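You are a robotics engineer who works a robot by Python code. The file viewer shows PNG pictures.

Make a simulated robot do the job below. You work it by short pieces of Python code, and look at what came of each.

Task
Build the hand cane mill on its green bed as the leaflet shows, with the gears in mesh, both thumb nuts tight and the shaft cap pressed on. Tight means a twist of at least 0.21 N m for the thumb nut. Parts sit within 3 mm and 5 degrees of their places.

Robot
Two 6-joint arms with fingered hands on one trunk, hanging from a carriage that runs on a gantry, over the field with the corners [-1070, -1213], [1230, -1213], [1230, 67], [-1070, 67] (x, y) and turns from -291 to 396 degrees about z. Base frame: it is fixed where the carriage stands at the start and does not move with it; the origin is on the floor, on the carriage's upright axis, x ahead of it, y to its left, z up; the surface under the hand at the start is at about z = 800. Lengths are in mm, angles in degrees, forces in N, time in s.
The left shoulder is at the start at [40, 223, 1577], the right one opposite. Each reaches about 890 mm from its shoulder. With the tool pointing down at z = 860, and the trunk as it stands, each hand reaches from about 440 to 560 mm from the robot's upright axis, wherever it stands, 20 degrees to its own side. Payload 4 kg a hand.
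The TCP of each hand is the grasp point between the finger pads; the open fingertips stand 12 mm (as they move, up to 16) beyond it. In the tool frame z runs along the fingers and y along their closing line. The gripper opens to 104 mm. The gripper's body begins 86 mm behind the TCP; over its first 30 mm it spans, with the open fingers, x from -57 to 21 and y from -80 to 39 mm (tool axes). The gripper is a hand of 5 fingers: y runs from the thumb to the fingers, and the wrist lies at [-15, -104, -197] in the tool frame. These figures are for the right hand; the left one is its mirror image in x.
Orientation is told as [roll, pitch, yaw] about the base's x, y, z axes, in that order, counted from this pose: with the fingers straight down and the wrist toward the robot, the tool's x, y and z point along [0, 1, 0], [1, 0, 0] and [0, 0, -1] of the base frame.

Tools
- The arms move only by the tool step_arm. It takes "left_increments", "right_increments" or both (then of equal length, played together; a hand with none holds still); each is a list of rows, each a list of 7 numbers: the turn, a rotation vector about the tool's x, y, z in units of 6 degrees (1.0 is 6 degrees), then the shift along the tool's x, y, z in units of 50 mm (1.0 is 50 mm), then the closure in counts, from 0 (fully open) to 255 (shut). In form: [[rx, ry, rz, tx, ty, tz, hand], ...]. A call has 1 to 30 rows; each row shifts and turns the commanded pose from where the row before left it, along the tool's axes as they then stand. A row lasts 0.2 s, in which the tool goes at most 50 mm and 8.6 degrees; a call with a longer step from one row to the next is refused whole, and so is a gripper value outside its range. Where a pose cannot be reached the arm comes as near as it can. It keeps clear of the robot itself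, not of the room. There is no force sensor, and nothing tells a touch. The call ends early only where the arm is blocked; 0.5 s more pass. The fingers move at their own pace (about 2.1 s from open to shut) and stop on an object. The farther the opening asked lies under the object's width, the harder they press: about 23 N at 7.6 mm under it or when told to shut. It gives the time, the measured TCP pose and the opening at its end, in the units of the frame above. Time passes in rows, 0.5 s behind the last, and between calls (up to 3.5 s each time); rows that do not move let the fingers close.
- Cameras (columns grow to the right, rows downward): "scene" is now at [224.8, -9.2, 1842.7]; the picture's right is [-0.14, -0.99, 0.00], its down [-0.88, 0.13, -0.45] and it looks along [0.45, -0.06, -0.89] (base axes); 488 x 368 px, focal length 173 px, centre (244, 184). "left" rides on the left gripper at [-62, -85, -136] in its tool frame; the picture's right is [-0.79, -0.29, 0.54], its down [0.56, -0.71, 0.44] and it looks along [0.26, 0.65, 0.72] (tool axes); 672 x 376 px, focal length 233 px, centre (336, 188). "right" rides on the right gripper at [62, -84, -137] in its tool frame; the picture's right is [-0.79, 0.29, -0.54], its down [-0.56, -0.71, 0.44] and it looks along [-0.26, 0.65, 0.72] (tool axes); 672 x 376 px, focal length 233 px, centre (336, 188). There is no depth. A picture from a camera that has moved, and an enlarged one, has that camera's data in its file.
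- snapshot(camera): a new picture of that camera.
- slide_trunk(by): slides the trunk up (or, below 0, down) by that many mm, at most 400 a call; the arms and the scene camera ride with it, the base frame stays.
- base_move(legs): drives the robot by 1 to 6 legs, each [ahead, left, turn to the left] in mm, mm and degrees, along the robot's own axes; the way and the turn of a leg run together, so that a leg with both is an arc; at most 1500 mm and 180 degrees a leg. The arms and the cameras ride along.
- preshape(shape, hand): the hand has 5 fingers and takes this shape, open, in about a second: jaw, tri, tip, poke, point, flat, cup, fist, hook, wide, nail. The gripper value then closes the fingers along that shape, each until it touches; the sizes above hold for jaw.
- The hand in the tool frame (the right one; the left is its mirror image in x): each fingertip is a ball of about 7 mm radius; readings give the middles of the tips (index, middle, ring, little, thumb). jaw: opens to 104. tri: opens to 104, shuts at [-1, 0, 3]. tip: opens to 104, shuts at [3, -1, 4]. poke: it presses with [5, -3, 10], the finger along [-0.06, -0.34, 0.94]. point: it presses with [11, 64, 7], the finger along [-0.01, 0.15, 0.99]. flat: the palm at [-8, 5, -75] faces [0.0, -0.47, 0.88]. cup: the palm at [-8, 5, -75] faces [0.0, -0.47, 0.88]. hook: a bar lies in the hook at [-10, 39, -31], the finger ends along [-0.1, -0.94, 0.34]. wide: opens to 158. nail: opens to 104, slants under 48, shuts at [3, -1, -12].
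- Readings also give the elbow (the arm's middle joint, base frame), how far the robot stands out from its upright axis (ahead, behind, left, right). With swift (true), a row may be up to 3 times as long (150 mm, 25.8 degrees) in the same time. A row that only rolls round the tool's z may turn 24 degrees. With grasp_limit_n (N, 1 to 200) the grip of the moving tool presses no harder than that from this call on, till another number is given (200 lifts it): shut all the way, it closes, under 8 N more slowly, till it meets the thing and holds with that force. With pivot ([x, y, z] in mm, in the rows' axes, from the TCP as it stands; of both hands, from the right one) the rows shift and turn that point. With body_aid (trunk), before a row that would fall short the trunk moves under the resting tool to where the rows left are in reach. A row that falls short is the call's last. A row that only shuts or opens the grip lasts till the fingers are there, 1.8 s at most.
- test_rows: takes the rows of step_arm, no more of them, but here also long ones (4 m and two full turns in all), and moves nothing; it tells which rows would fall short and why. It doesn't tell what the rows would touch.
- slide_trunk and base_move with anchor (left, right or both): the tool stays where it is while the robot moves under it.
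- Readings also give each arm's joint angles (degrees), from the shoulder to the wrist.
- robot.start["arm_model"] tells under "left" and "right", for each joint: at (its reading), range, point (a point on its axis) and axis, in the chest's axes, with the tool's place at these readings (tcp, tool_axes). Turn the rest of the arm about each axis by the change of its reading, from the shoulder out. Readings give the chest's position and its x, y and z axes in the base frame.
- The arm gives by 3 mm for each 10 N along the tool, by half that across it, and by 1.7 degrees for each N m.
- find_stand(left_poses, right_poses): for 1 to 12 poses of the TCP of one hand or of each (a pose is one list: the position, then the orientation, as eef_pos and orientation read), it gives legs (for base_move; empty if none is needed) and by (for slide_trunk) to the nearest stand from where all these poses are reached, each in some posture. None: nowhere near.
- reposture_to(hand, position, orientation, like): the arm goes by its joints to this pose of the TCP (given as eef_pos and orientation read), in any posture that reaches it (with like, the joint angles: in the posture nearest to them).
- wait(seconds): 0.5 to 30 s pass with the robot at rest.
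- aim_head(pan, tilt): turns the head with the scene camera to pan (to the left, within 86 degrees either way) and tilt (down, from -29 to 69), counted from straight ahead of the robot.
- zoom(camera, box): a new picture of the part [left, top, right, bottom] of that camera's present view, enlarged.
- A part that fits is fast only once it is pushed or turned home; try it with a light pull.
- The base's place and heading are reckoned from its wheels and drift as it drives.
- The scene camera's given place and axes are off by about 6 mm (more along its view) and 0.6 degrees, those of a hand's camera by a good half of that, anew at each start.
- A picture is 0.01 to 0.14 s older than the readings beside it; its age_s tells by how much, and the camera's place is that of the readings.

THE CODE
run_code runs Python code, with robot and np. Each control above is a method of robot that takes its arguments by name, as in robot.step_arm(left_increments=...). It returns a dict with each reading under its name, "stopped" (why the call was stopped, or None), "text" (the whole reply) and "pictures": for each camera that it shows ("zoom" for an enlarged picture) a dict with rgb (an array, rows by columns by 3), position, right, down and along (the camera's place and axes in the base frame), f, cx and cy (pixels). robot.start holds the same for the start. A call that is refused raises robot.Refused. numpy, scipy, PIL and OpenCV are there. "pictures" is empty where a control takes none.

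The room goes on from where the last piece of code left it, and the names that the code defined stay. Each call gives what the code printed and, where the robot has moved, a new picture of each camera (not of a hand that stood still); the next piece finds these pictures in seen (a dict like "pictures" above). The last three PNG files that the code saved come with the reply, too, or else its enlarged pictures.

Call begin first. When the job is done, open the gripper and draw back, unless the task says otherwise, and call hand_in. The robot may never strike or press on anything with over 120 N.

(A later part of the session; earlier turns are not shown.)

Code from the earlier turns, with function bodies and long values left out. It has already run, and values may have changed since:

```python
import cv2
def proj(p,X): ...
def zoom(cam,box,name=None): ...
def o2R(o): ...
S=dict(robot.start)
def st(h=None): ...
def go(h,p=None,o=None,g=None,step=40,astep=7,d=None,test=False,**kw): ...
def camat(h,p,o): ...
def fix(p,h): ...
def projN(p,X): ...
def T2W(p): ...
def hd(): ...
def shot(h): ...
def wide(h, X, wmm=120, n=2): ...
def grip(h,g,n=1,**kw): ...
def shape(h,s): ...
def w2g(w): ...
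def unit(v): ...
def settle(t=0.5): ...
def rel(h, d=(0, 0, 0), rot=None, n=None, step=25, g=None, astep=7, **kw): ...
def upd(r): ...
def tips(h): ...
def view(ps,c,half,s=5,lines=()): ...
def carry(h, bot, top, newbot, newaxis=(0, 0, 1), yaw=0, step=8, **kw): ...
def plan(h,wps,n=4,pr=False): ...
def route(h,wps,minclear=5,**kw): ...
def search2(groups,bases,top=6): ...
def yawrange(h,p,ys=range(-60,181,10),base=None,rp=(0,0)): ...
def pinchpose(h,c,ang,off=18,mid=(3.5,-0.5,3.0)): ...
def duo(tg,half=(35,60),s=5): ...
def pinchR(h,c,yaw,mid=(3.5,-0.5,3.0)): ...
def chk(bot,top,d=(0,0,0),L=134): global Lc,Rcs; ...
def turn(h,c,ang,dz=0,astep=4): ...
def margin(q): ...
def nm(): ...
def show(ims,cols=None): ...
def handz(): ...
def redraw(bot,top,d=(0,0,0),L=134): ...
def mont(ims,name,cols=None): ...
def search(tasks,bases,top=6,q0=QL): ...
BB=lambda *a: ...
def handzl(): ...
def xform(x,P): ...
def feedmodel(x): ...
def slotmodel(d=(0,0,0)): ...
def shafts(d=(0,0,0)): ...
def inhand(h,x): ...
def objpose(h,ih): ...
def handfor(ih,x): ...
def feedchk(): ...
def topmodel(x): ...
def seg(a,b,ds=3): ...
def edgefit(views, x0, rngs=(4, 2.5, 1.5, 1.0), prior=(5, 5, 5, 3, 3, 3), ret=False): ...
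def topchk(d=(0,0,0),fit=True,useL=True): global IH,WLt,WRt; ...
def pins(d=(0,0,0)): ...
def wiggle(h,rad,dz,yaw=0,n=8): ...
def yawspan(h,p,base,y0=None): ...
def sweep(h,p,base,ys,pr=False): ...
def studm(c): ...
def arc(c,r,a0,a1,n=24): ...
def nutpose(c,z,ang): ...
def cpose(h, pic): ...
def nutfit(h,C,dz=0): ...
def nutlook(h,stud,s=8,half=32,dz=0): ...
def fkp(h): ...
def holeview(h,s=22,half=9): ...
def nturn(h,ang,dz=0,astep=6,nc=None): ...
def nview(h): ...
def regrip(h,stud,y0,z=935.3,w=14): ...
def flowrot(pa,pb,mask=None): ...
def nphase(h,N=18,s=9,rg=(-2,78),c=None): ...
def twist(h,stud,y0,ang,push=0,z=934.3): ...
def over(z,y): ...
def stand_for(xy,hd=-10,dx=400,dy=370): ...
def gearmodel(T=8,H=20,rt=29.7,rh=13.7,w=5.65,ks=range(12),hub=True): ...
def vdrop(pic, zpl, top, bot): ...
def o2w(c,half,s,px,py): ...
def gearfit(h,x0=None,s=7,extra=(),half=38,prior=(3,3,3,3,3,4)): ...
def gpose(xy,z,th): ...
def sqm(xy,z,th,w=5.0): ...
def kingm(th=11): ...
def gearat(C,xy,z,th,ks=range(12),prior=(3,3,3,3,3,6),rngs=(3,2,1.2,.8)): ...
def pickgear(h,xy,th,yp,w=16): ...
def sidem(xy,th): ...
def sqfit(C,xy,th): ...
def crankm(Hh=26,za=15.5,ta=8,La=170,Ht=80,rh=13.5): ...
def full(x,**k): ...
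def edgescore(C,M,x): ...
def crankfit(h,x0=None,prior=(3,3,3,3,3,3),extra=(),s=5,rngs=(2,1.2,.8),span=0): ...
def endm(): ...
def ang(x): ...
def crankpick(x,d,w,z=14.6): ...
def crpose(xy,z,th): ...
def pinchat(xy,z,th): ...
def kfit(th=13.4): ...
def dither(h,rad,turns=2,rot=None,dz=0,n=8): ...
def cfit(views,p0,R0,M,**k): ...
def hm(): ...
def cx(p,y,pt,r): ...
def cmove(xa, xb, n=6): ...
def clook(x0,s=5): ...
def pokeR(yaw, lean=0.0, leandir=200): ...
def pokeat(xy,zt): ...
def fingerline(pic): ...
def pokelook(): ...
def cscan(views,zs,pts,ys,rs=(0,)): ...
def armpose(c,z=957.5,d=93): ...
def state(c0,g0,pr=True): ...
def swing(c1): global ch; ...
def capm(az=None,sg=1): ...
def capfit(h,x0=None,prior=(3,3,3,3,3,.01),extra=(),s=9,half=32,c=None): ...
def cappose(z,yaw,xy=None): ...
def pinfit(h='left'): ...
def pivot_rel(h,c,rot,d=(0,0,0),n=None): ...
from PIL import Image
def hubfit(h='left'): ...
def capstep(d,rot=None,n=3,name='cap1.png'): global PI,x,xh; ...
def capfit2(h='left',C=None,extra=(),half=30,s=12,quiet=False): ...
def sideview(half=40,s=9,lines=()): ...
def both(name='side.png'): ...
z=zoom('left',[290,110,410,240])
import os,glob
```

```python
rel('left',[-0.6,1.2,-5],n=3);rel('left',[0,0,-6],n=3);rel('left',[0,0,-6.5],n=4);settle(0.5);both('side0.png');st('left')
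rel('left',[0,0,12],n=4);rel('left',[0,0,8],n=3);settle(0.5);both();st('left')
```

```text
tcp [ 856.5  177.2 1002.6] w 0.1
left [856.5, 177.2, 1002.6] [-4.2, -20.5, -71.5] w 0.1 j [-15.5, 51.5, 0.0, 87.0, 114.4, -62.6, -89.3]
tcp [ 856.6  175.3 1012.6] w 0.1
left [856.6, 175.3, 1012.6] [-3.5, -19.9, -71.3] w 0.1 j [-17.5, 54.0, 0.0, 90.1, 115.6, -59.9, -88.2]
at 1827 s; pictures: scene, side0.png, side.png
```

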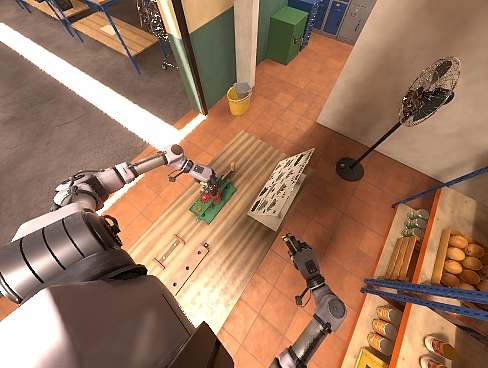

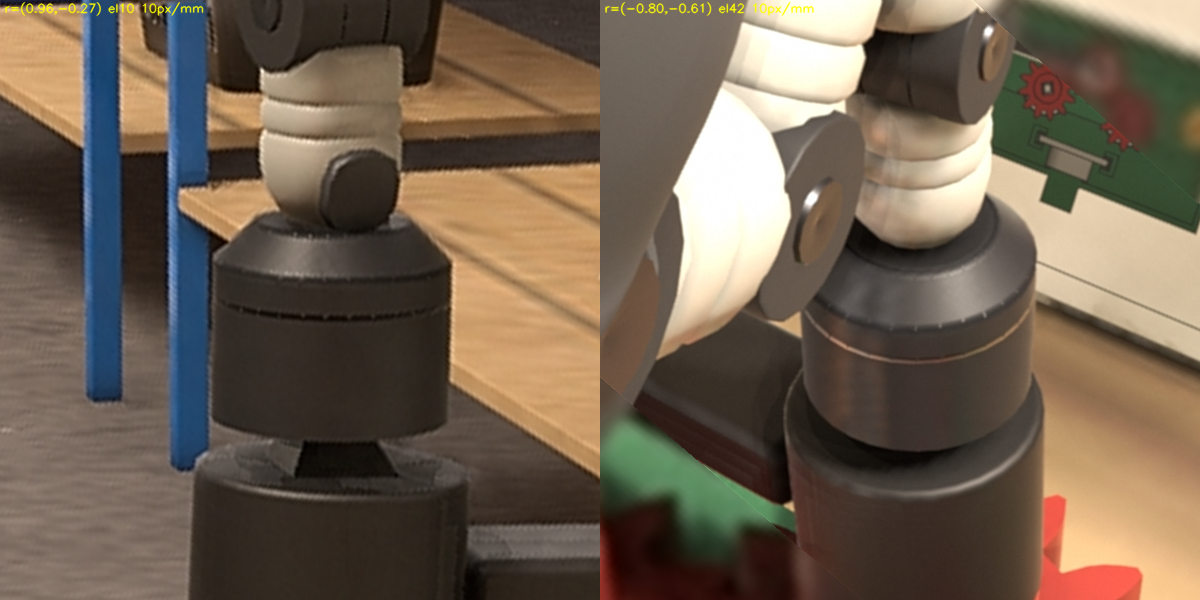

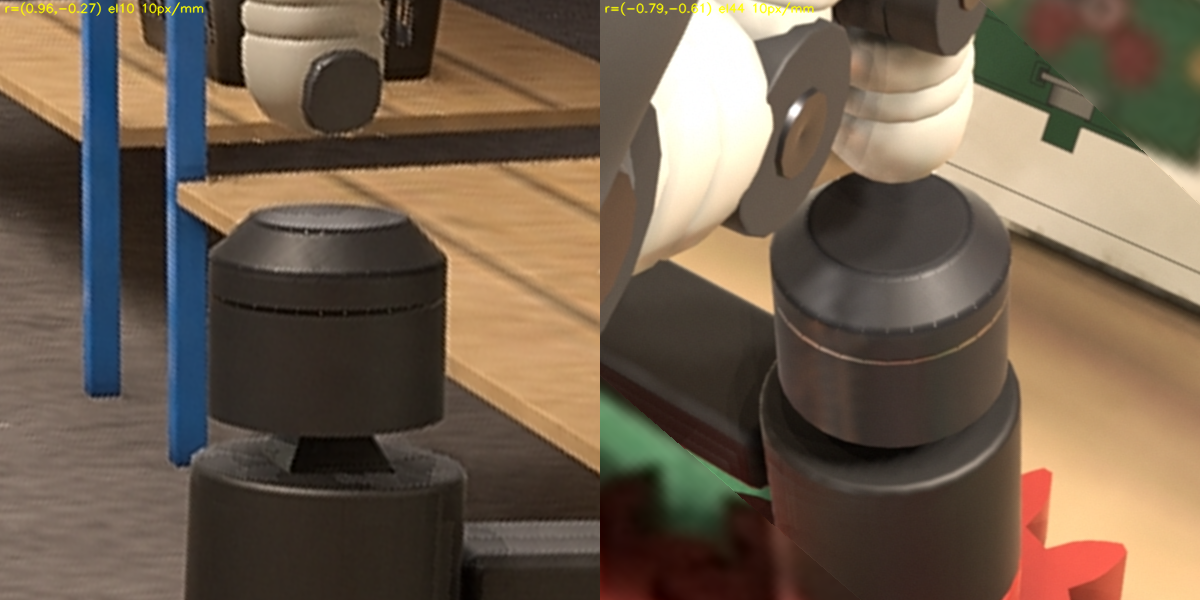

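```python
rel('left',[0,0,35],step=15)
route('left',[([849.8,171.8,1050],o2R([0,0,-80]))],minclear=-50,step=15)
shape('left','tri');grip('left',w2g(48),n=1);settle(0.5)
go('left',[849.8,171.8,1010],[0,0,-80],step=15);go('left',[849.8,171.8,990.5],[0,0,-80],step=7);settle(0.5);both('side0.png')
grip('left',w2g(30),n=1)
grip('left',255,n=3,grasp_limit_n=3);settle(1.0);tips('left');both()
```

```text
tcp [850.5 170.4 990.5] w 47.9
  tips [-6.7, 13.7, 3.6] [9.7, 14.4, 4.1] [0.1, -19.3, 2.4] w 16.6
tcp [850.4 170.4 990.6] w 16.6
at 1840 s; pictures: scene, left, side0.png, side.png
```

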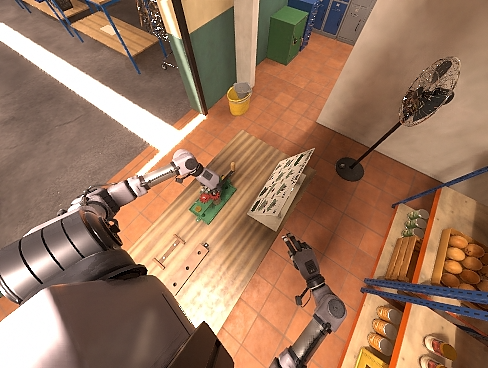

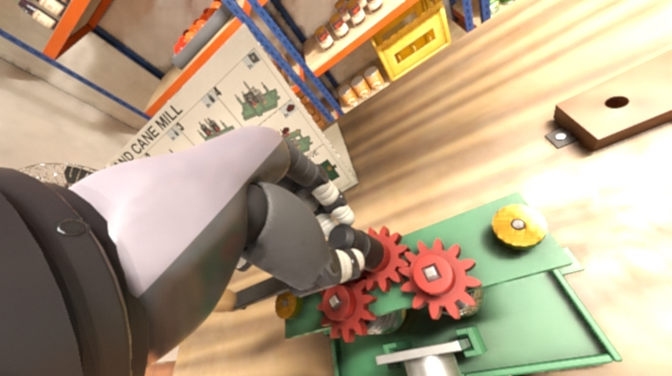

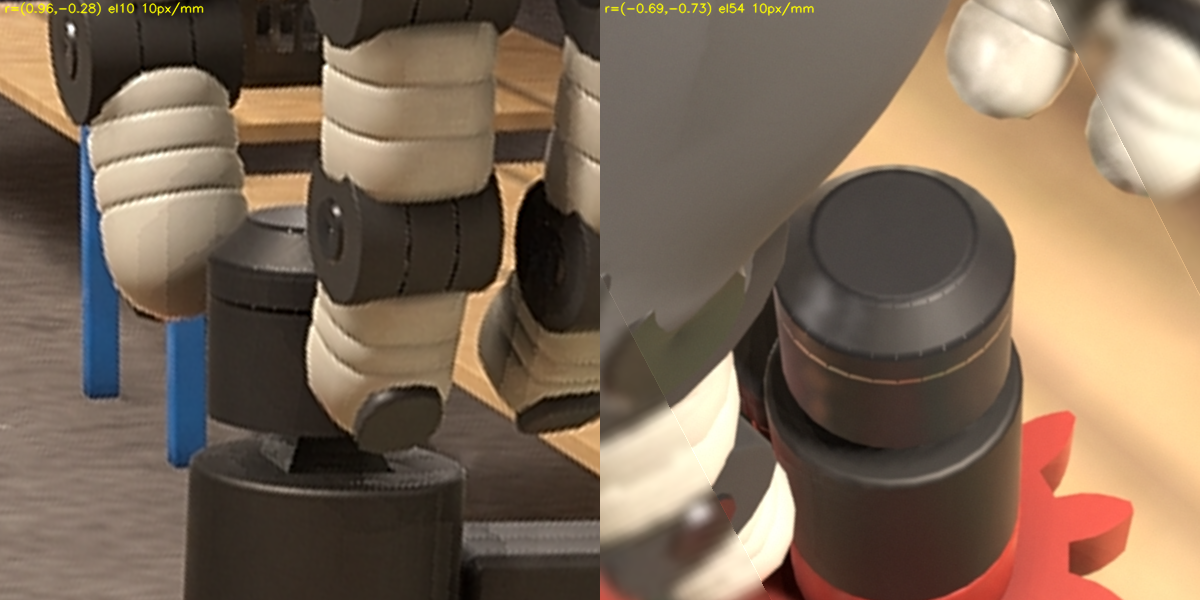

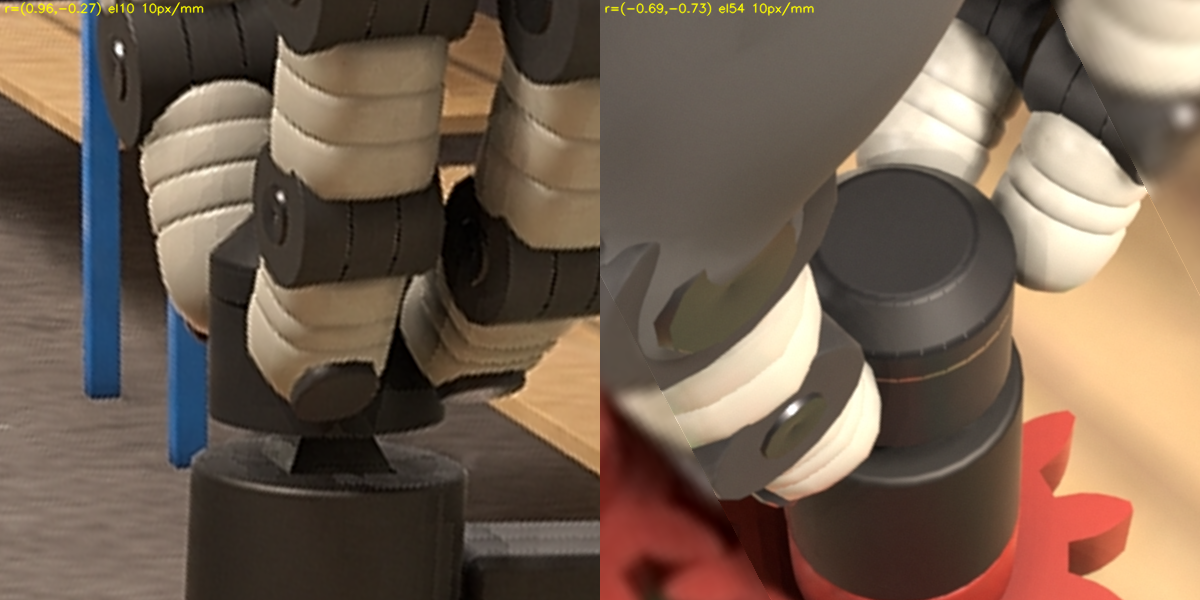

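```python
rel('left',[0,0,3],n=3);settle(0.5);tips('left');both('side0.png')
rel('left',[0,0,3],n=3);settle(0.5);tips('left');both()
```

```text
tips [-6.7, 13.7, 3.6] [9.7, 14.4, 4.1] [0.1, -19.3, 2.4] w 14.6
tcp [849.5 170.5 992.5] w 14.6
  tips [-6.4, 14.8, 4.0] [9.8, 14.0, 4.2] [-0.1, -17.8, 3.9] w 14.0
tcp [850.3 170.7 996. ] w 14.0
at 1843 s; pictures: scene, left, side0.png, side.png
```

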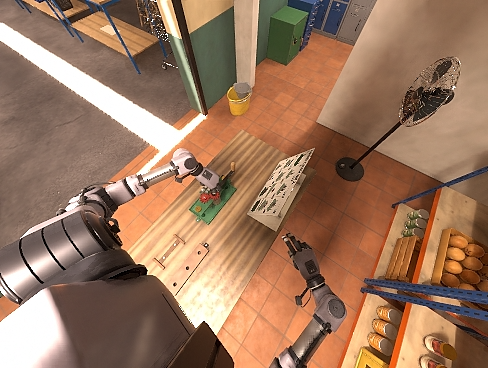

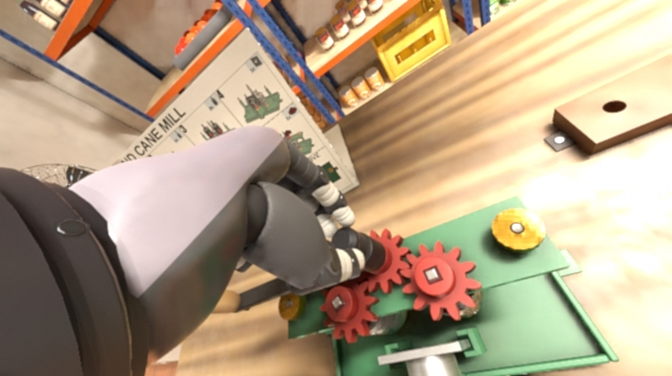

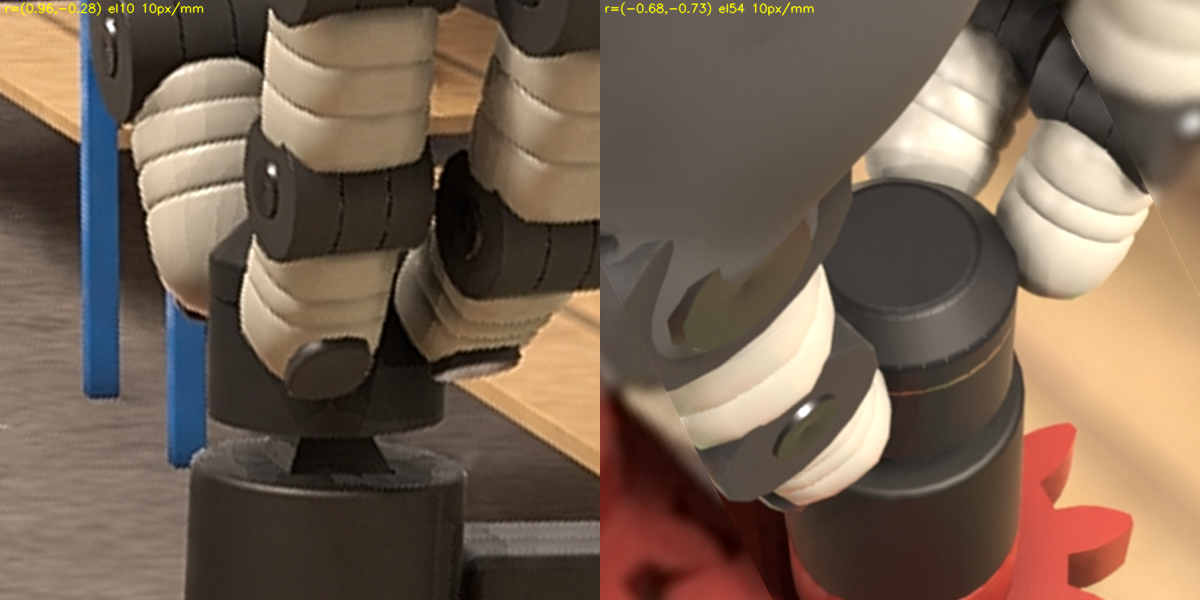

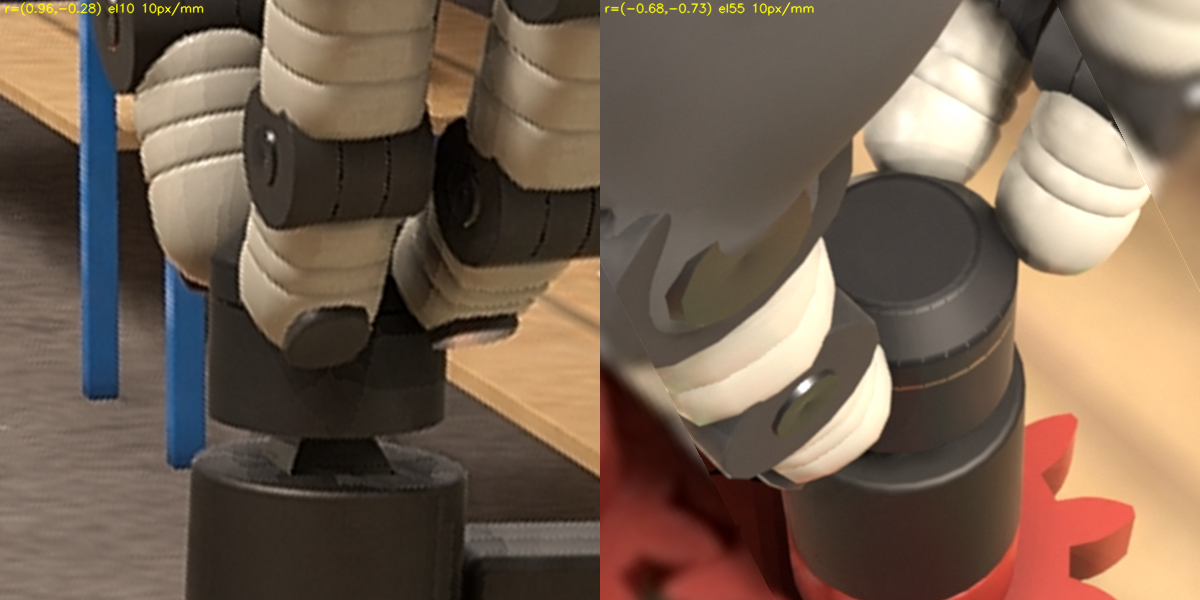

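```python
grip('left',w2g(50),n=2,grasp_limit_n=200);settle(0.5);tips('left')
rel('left',[0,0,58],step=12);settle(0.5)
Cr=wide('right',[880,180,915],330,2)
Image.fromarray(view(Cr,[880,180,915],175,3.2)[220:900]).save('side.png')
Cr2,im=sideview(half=30,s=10);Image.fromarray(im).save('side0.png')
st('left')
```

```text
tips [-8.8, 32.1, 4.7] [10.1, 32.4, 4.1] [-0.1, -33.0, 3.4] w 49.8
left [849.5, 169.9, 1056.5] [0.0, -0.2, -80.0] w 49.8 j [-22.2, 60.4, 0.0, 112.6, 87.7, -58.7, -62.5]
at 1847 s; pictures: scene, left, side.png, side0.png
```

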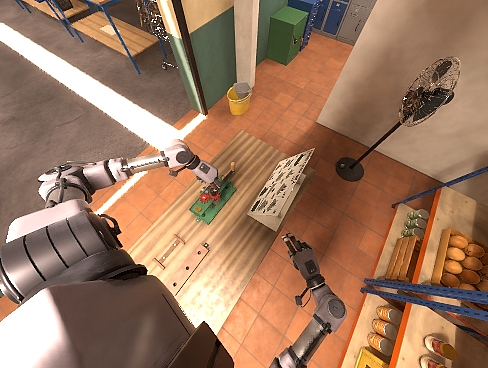

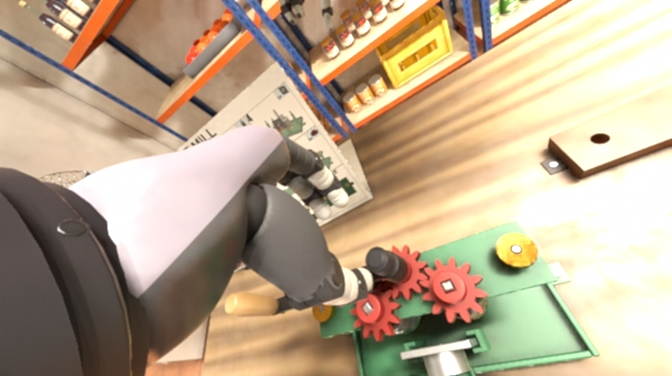

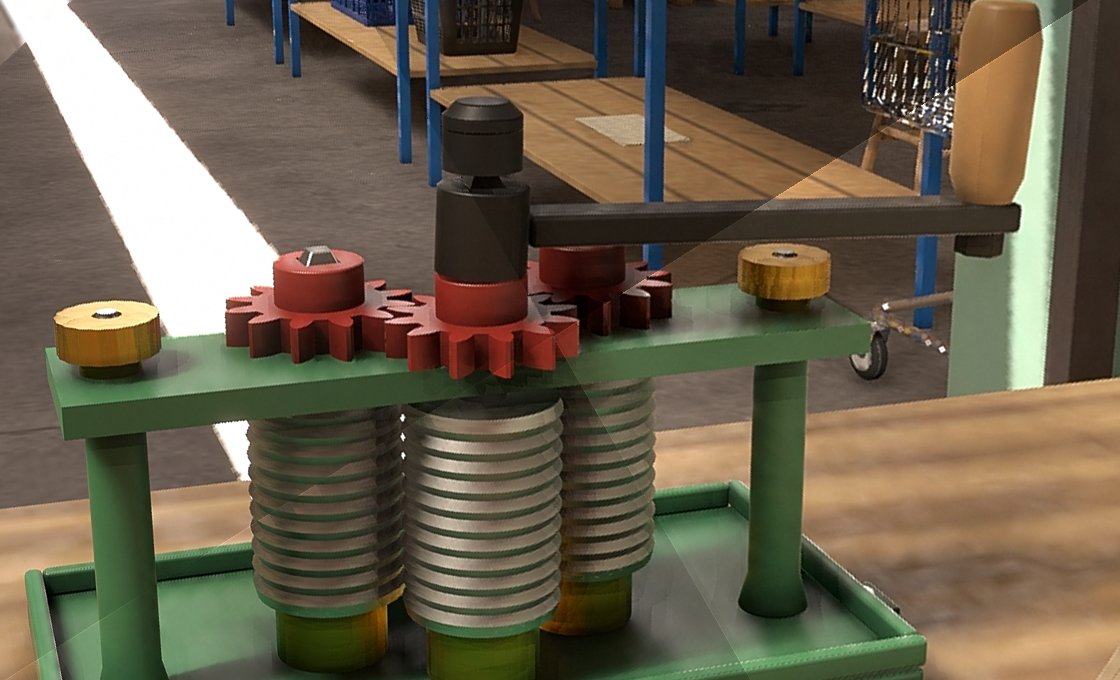

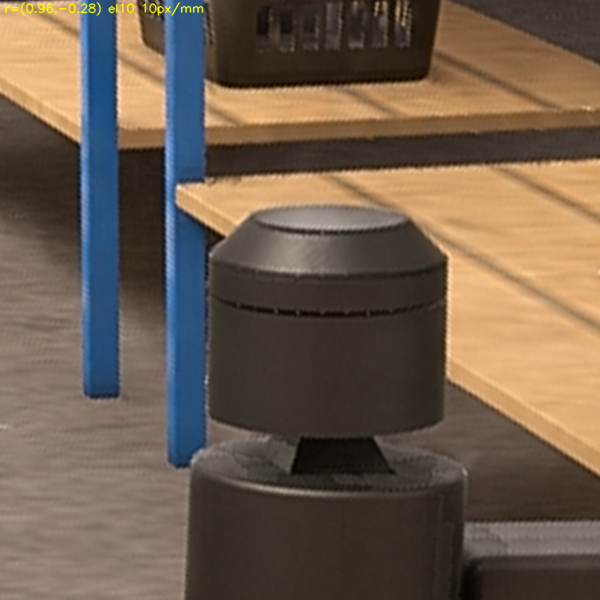

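```python
route('left',[([925,170,1056],o2R([0,0,-90]))],minclear=0,step=20)
grip('left',0,n=1);settle(0.5)
gs,im=state(0,[-2,24.6,4.5]);Image.fromarray(im).save('state.png')
Fp=shot('left');Image.fromarray(Fp['rgb']).save('lf.png')
```

```text
crank [0.2 2.3 0. ] [850.9 170.1 943.1] | gears K F N [np.float64(-2.0), np.float64(24.6), np.float64(4.5)] | shafts [np.float64(-11.0), np.float64(22.6), np.float64(-2.5)]
at 1851 s; pictures: scene, left, state.png, lf.png
```

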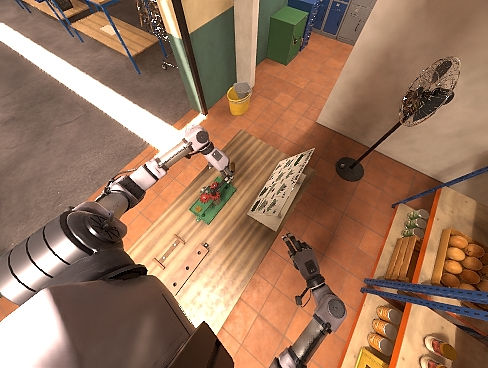

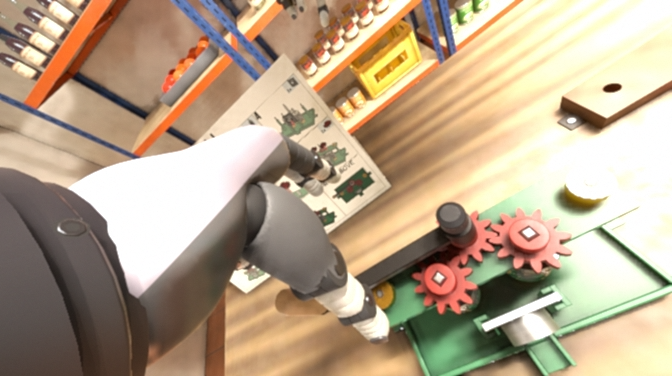

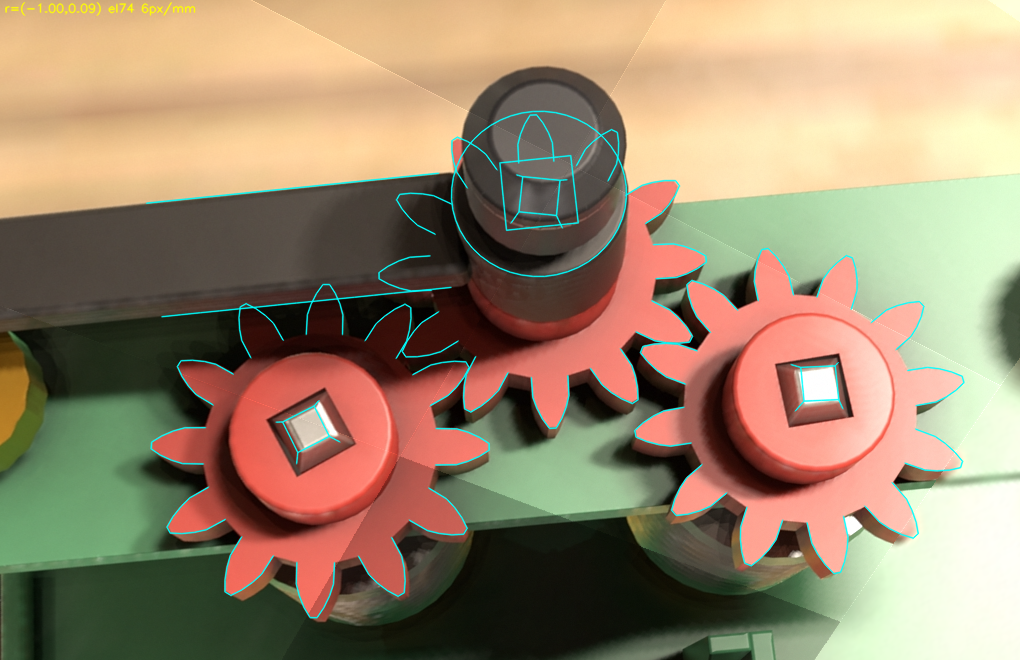

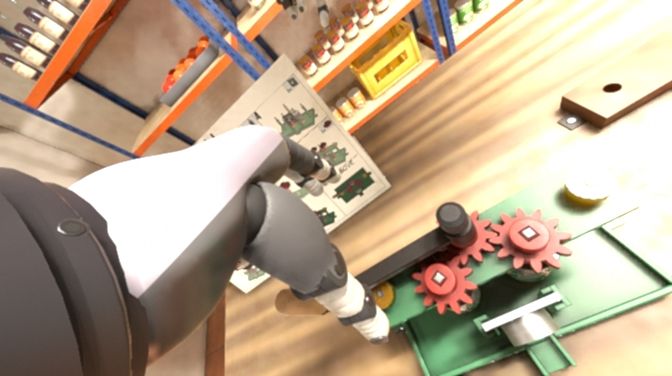

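```python
cands=[([925,290,1075],[0,0,-60]),([900,290,1075],[0,0,-55]),([900,260,1075],[0,0,-65]),([940,240,1075],[0,0,-60])]
for p_,o_ in cands:
    c=camat('left',p_,o_);print(p_,o_,np.round(proj(c,[1050,-20,860])),np.round(proj(c,[1150,-20,860])),np.round(proj(c,[850,230,860])),end=' ');plan('left',[([925,200,1075],o2R([0,0,-85])),(p_,o2R(o_))])
```

```text
[925, 290, 1075] [0, 0, -60] [361. 130.] [326. 140.] [477. 237.] err 0.0 margin 24.6 [  2.  45.   0.  96.  81. -85. -75.] clear (98, 'handle') end [-15.  68.   0.  92. 101. -54. -63.]
[900, 290, 1075] [0, 0, -55] [363. 125.] [328. 133.] [460. 241.] err 0.0 margin 24.4 [-31.  81.   0.  98. 114. -36. -63.] clear (98, 'handle') end [-31.  81.   0.  98. 114. -36. -63.]
[900, 260, 1075] [0, 0, -65] [340. 150.] [307. 162.] [455. 256.] err 0.0 margin 24.6 [  2.  45.   0.  96.  81. -85. -75.] clear (98, 'handle') end [-22.  72.   0.  99. 103. -49. -64.]
[940, 240, 1075] [0, 0, -60] [365. 146.] [327. 156.] [496. 278.] err 0.0 margin 24.6 [  2.  45.   0.  96.  81. -85. -75.] clear (98, 'handle') end [-10.  60.   0.  98.  88. -59. -53.]
at 1851 s; pictures: none, as the robot has not moved
```

```python
route('left',[([925,200,1075],o2R([0,0,-85])),([940,250,1075],o2R([0,0,-46]))],minclear=40,step=25)
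V=wide('left',[1105,-20,860],230,2);Image.fromarray(view(V,[1105,-20,860],(130,65),4.5)).save('leaf.png')
V=wide('left',[850,215,870],260,2);Image.fromarray(view(V,[850,215,870],(160,110),3.4)).save('state.png')
```

```text
at 1854 s; pictures: scene, left, leaf.png, state.png
```

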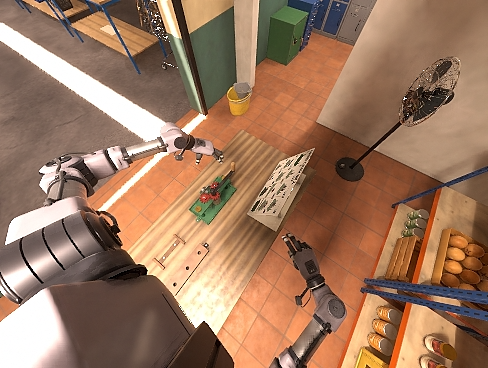

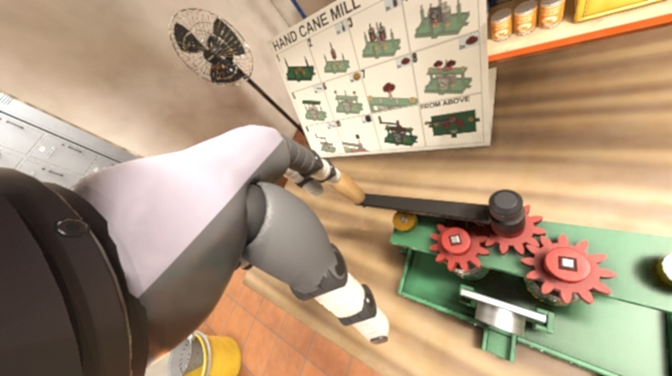

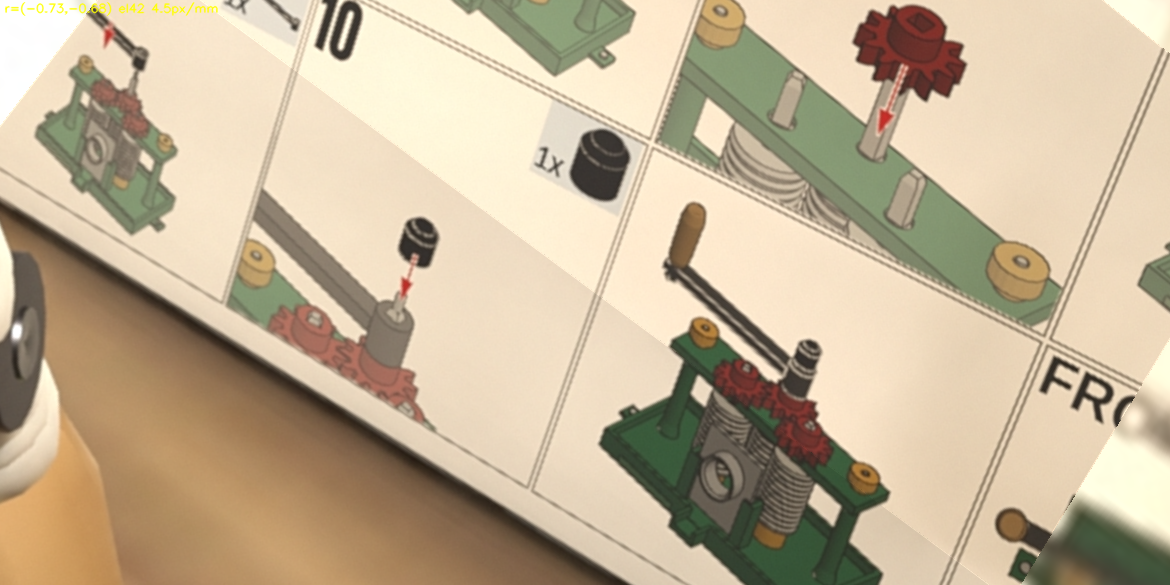

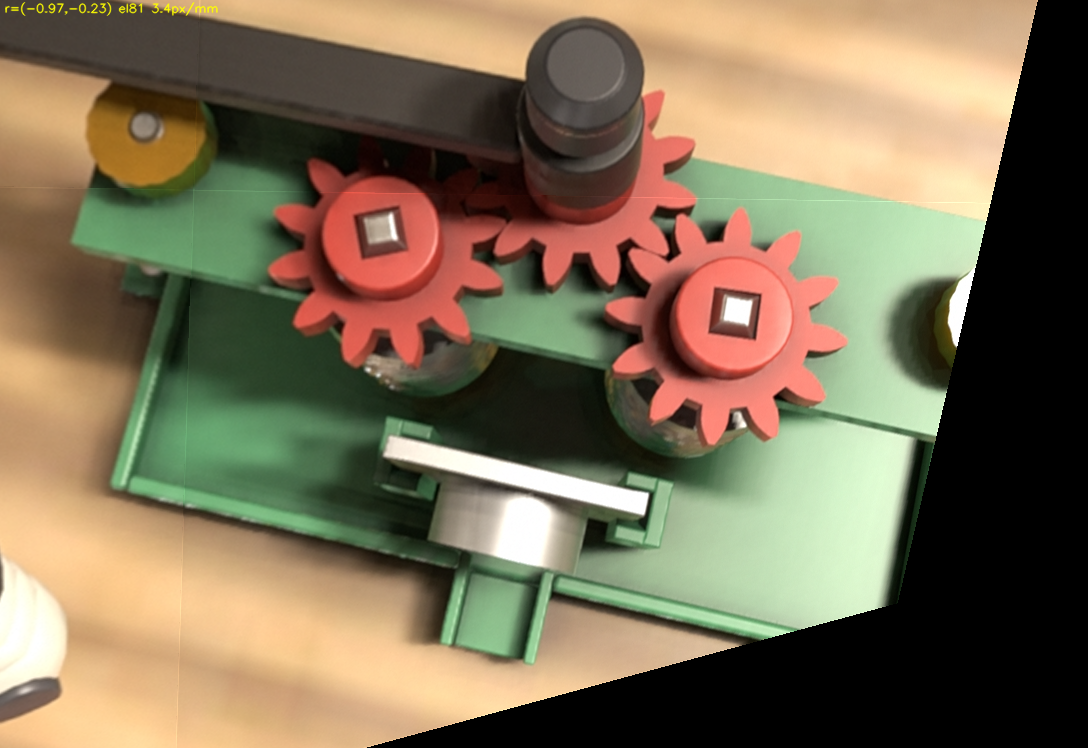

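```python
z=fix(zoom('left',[345,103,457,166]),'left')
nL=unit([0,340,120]);P0=np.array([897,0,800.]);up=unit([0,-120,340])
def onleaf(pic,u,v):
    d=pic['along']+(u-pic['cx'])/pic['f']*pic['right']+(v-pic['cy'])/pic['f']*pic['down'];t=((P0-pic['position'])@nL)/(d@nL);return pic['position']+t*d
Fp=V[0];c0=onleaf(Fp,398,133);print(c0)
s=9;us=np.arange(-55,55,1/s);vs=np.arange(45,-45,-1/s)
Wp=c0+us[None,:,None]*np.array([-1,0,0])+vs[:,None,None]*up
uv=projN(z,Wp.reshape(-1,3)).reshape(len(vs),len(us),2).astype(np.float32)
im=cv2.remap(z['rgb'],uv[...,0]-.5,uv[...,1]-.5,cv2.INTER_CUBIC);Image.fromarray(im).save('leaf.png')
```

```text
[1053.53  -17.49  849.54]
at 1854 s; pictures: leaf.png
```

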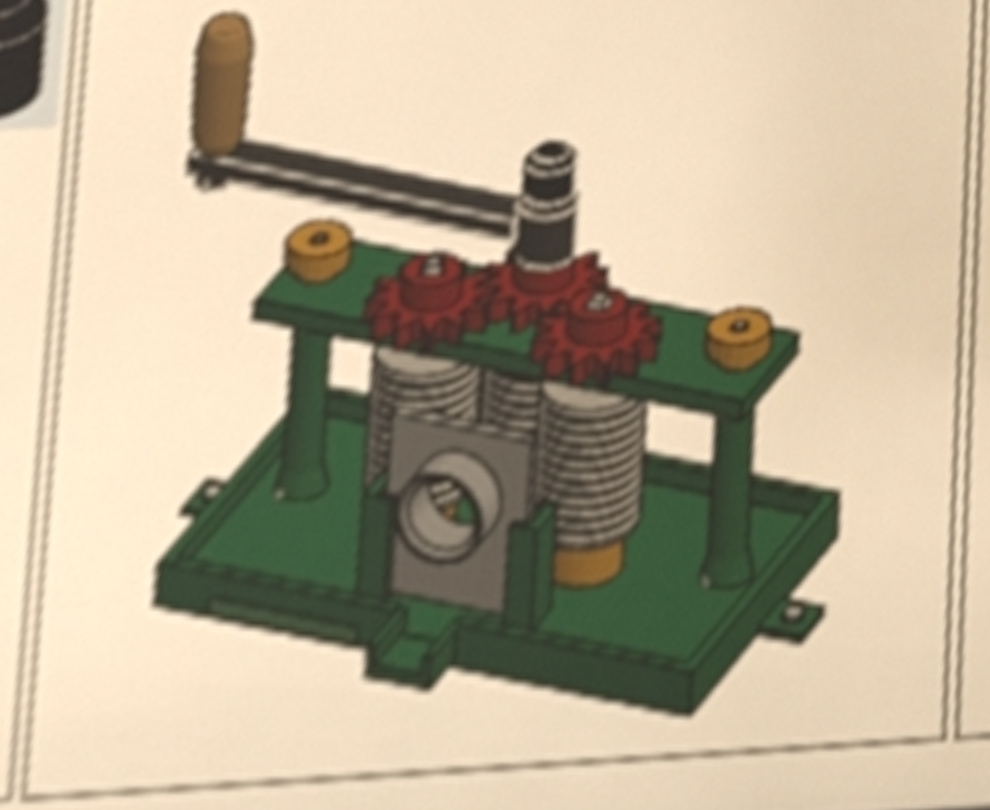

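```python
pl=T2W([460,330,1110]);hdg=S['robot x, y, heading'][2];print(pl,hdg)
wps=[([930,290,1100],o2R([0,0,-35])),([900,330,1120],o2R([0,0,-15]))]
print(plan('left',wps))
wr=[([832,-330,1120],o2R([0,-30,40])),([854,-561,1172],o2R([0,0,-9.5]))]
print(plan('right',wr))
```

```text
[ 968.37   86.63 1110.  ] -9.7
err 49.7 margin -7.9 [-52. 105.   0.  94. 164.  -2. -63.] clear (129, 'handle') end [-52. 105.   0.  94. 164.  -2. -63.]
False
err 0.0 margin 1.7 [-10.   8.   0. 133.  27. -73. -15.] clear (86, 'leaf') end [  2.  19.   0. 126.  15. -90.  11.]
True
at 1854 s; pictures: none, as the robot has not moved
```

```python
route('right',wr,minclear=40,step=35)
grip('right',0,n=1);grip('left',0,n=1)
print(S['trunk travel left (down, up)'])
upd(robot.slide_trunk(by=150));settle(2.0);st('left');st('right');print(S['chest position'])
V=wide('left',[880,190,900],380,2);Image.fromarray(view(V,[880,190,900],(200,130),2.6)).save('state.png')
```

```text
[-699.0, 101.0]
  >> right hand out of reach, approached as far as the arm can row 1
left [940.1, 250.2, 1176.0] [0.0, -0.3, -46.1] w 100.3 j [-17.1, 63.5, 0.0, 101.9, 82.1, -45.9, -36.0]
right [854.3, -560.4, 1274.3] [-0.3, -0.2, -9.3] w 102.1 j [2.7, 18.4, 0.0, 126.3, 15.2, -90.4, 10.2]
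[458.9, -160.2, 1626.3]
at 1864 s; pictures: scene, right, left, state.png
```

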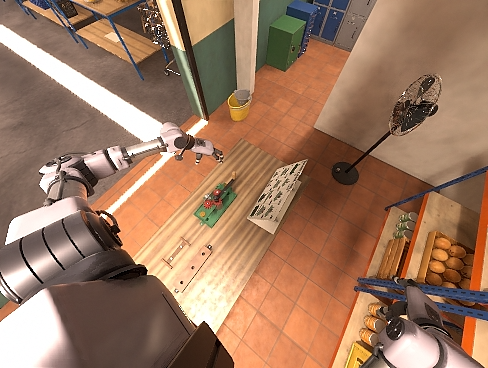

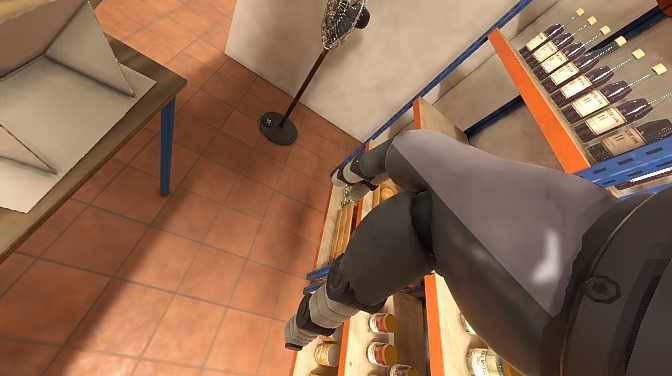

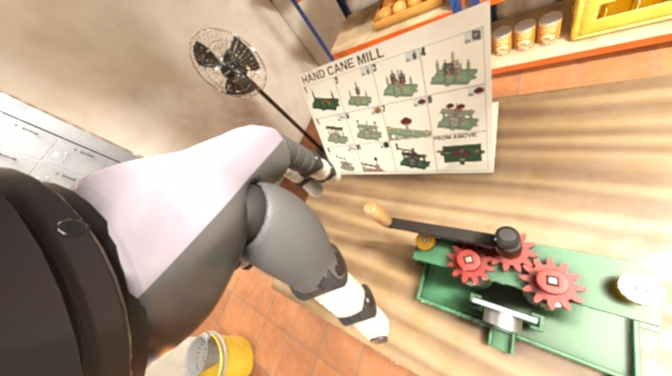

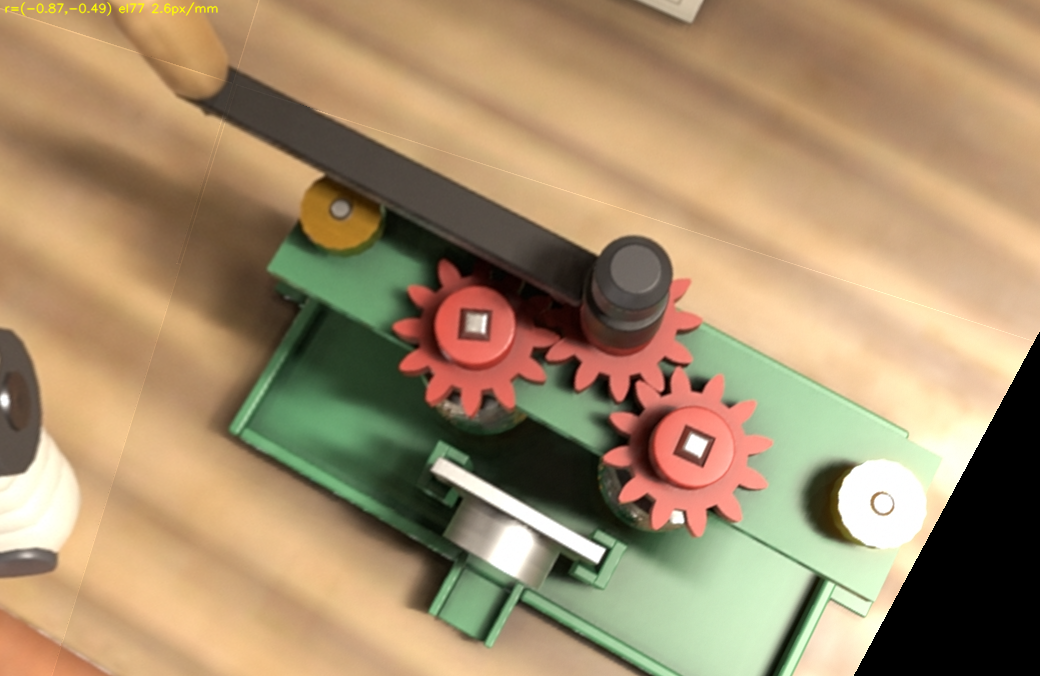

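Request:
hand_in()

```text
Handed in.
```

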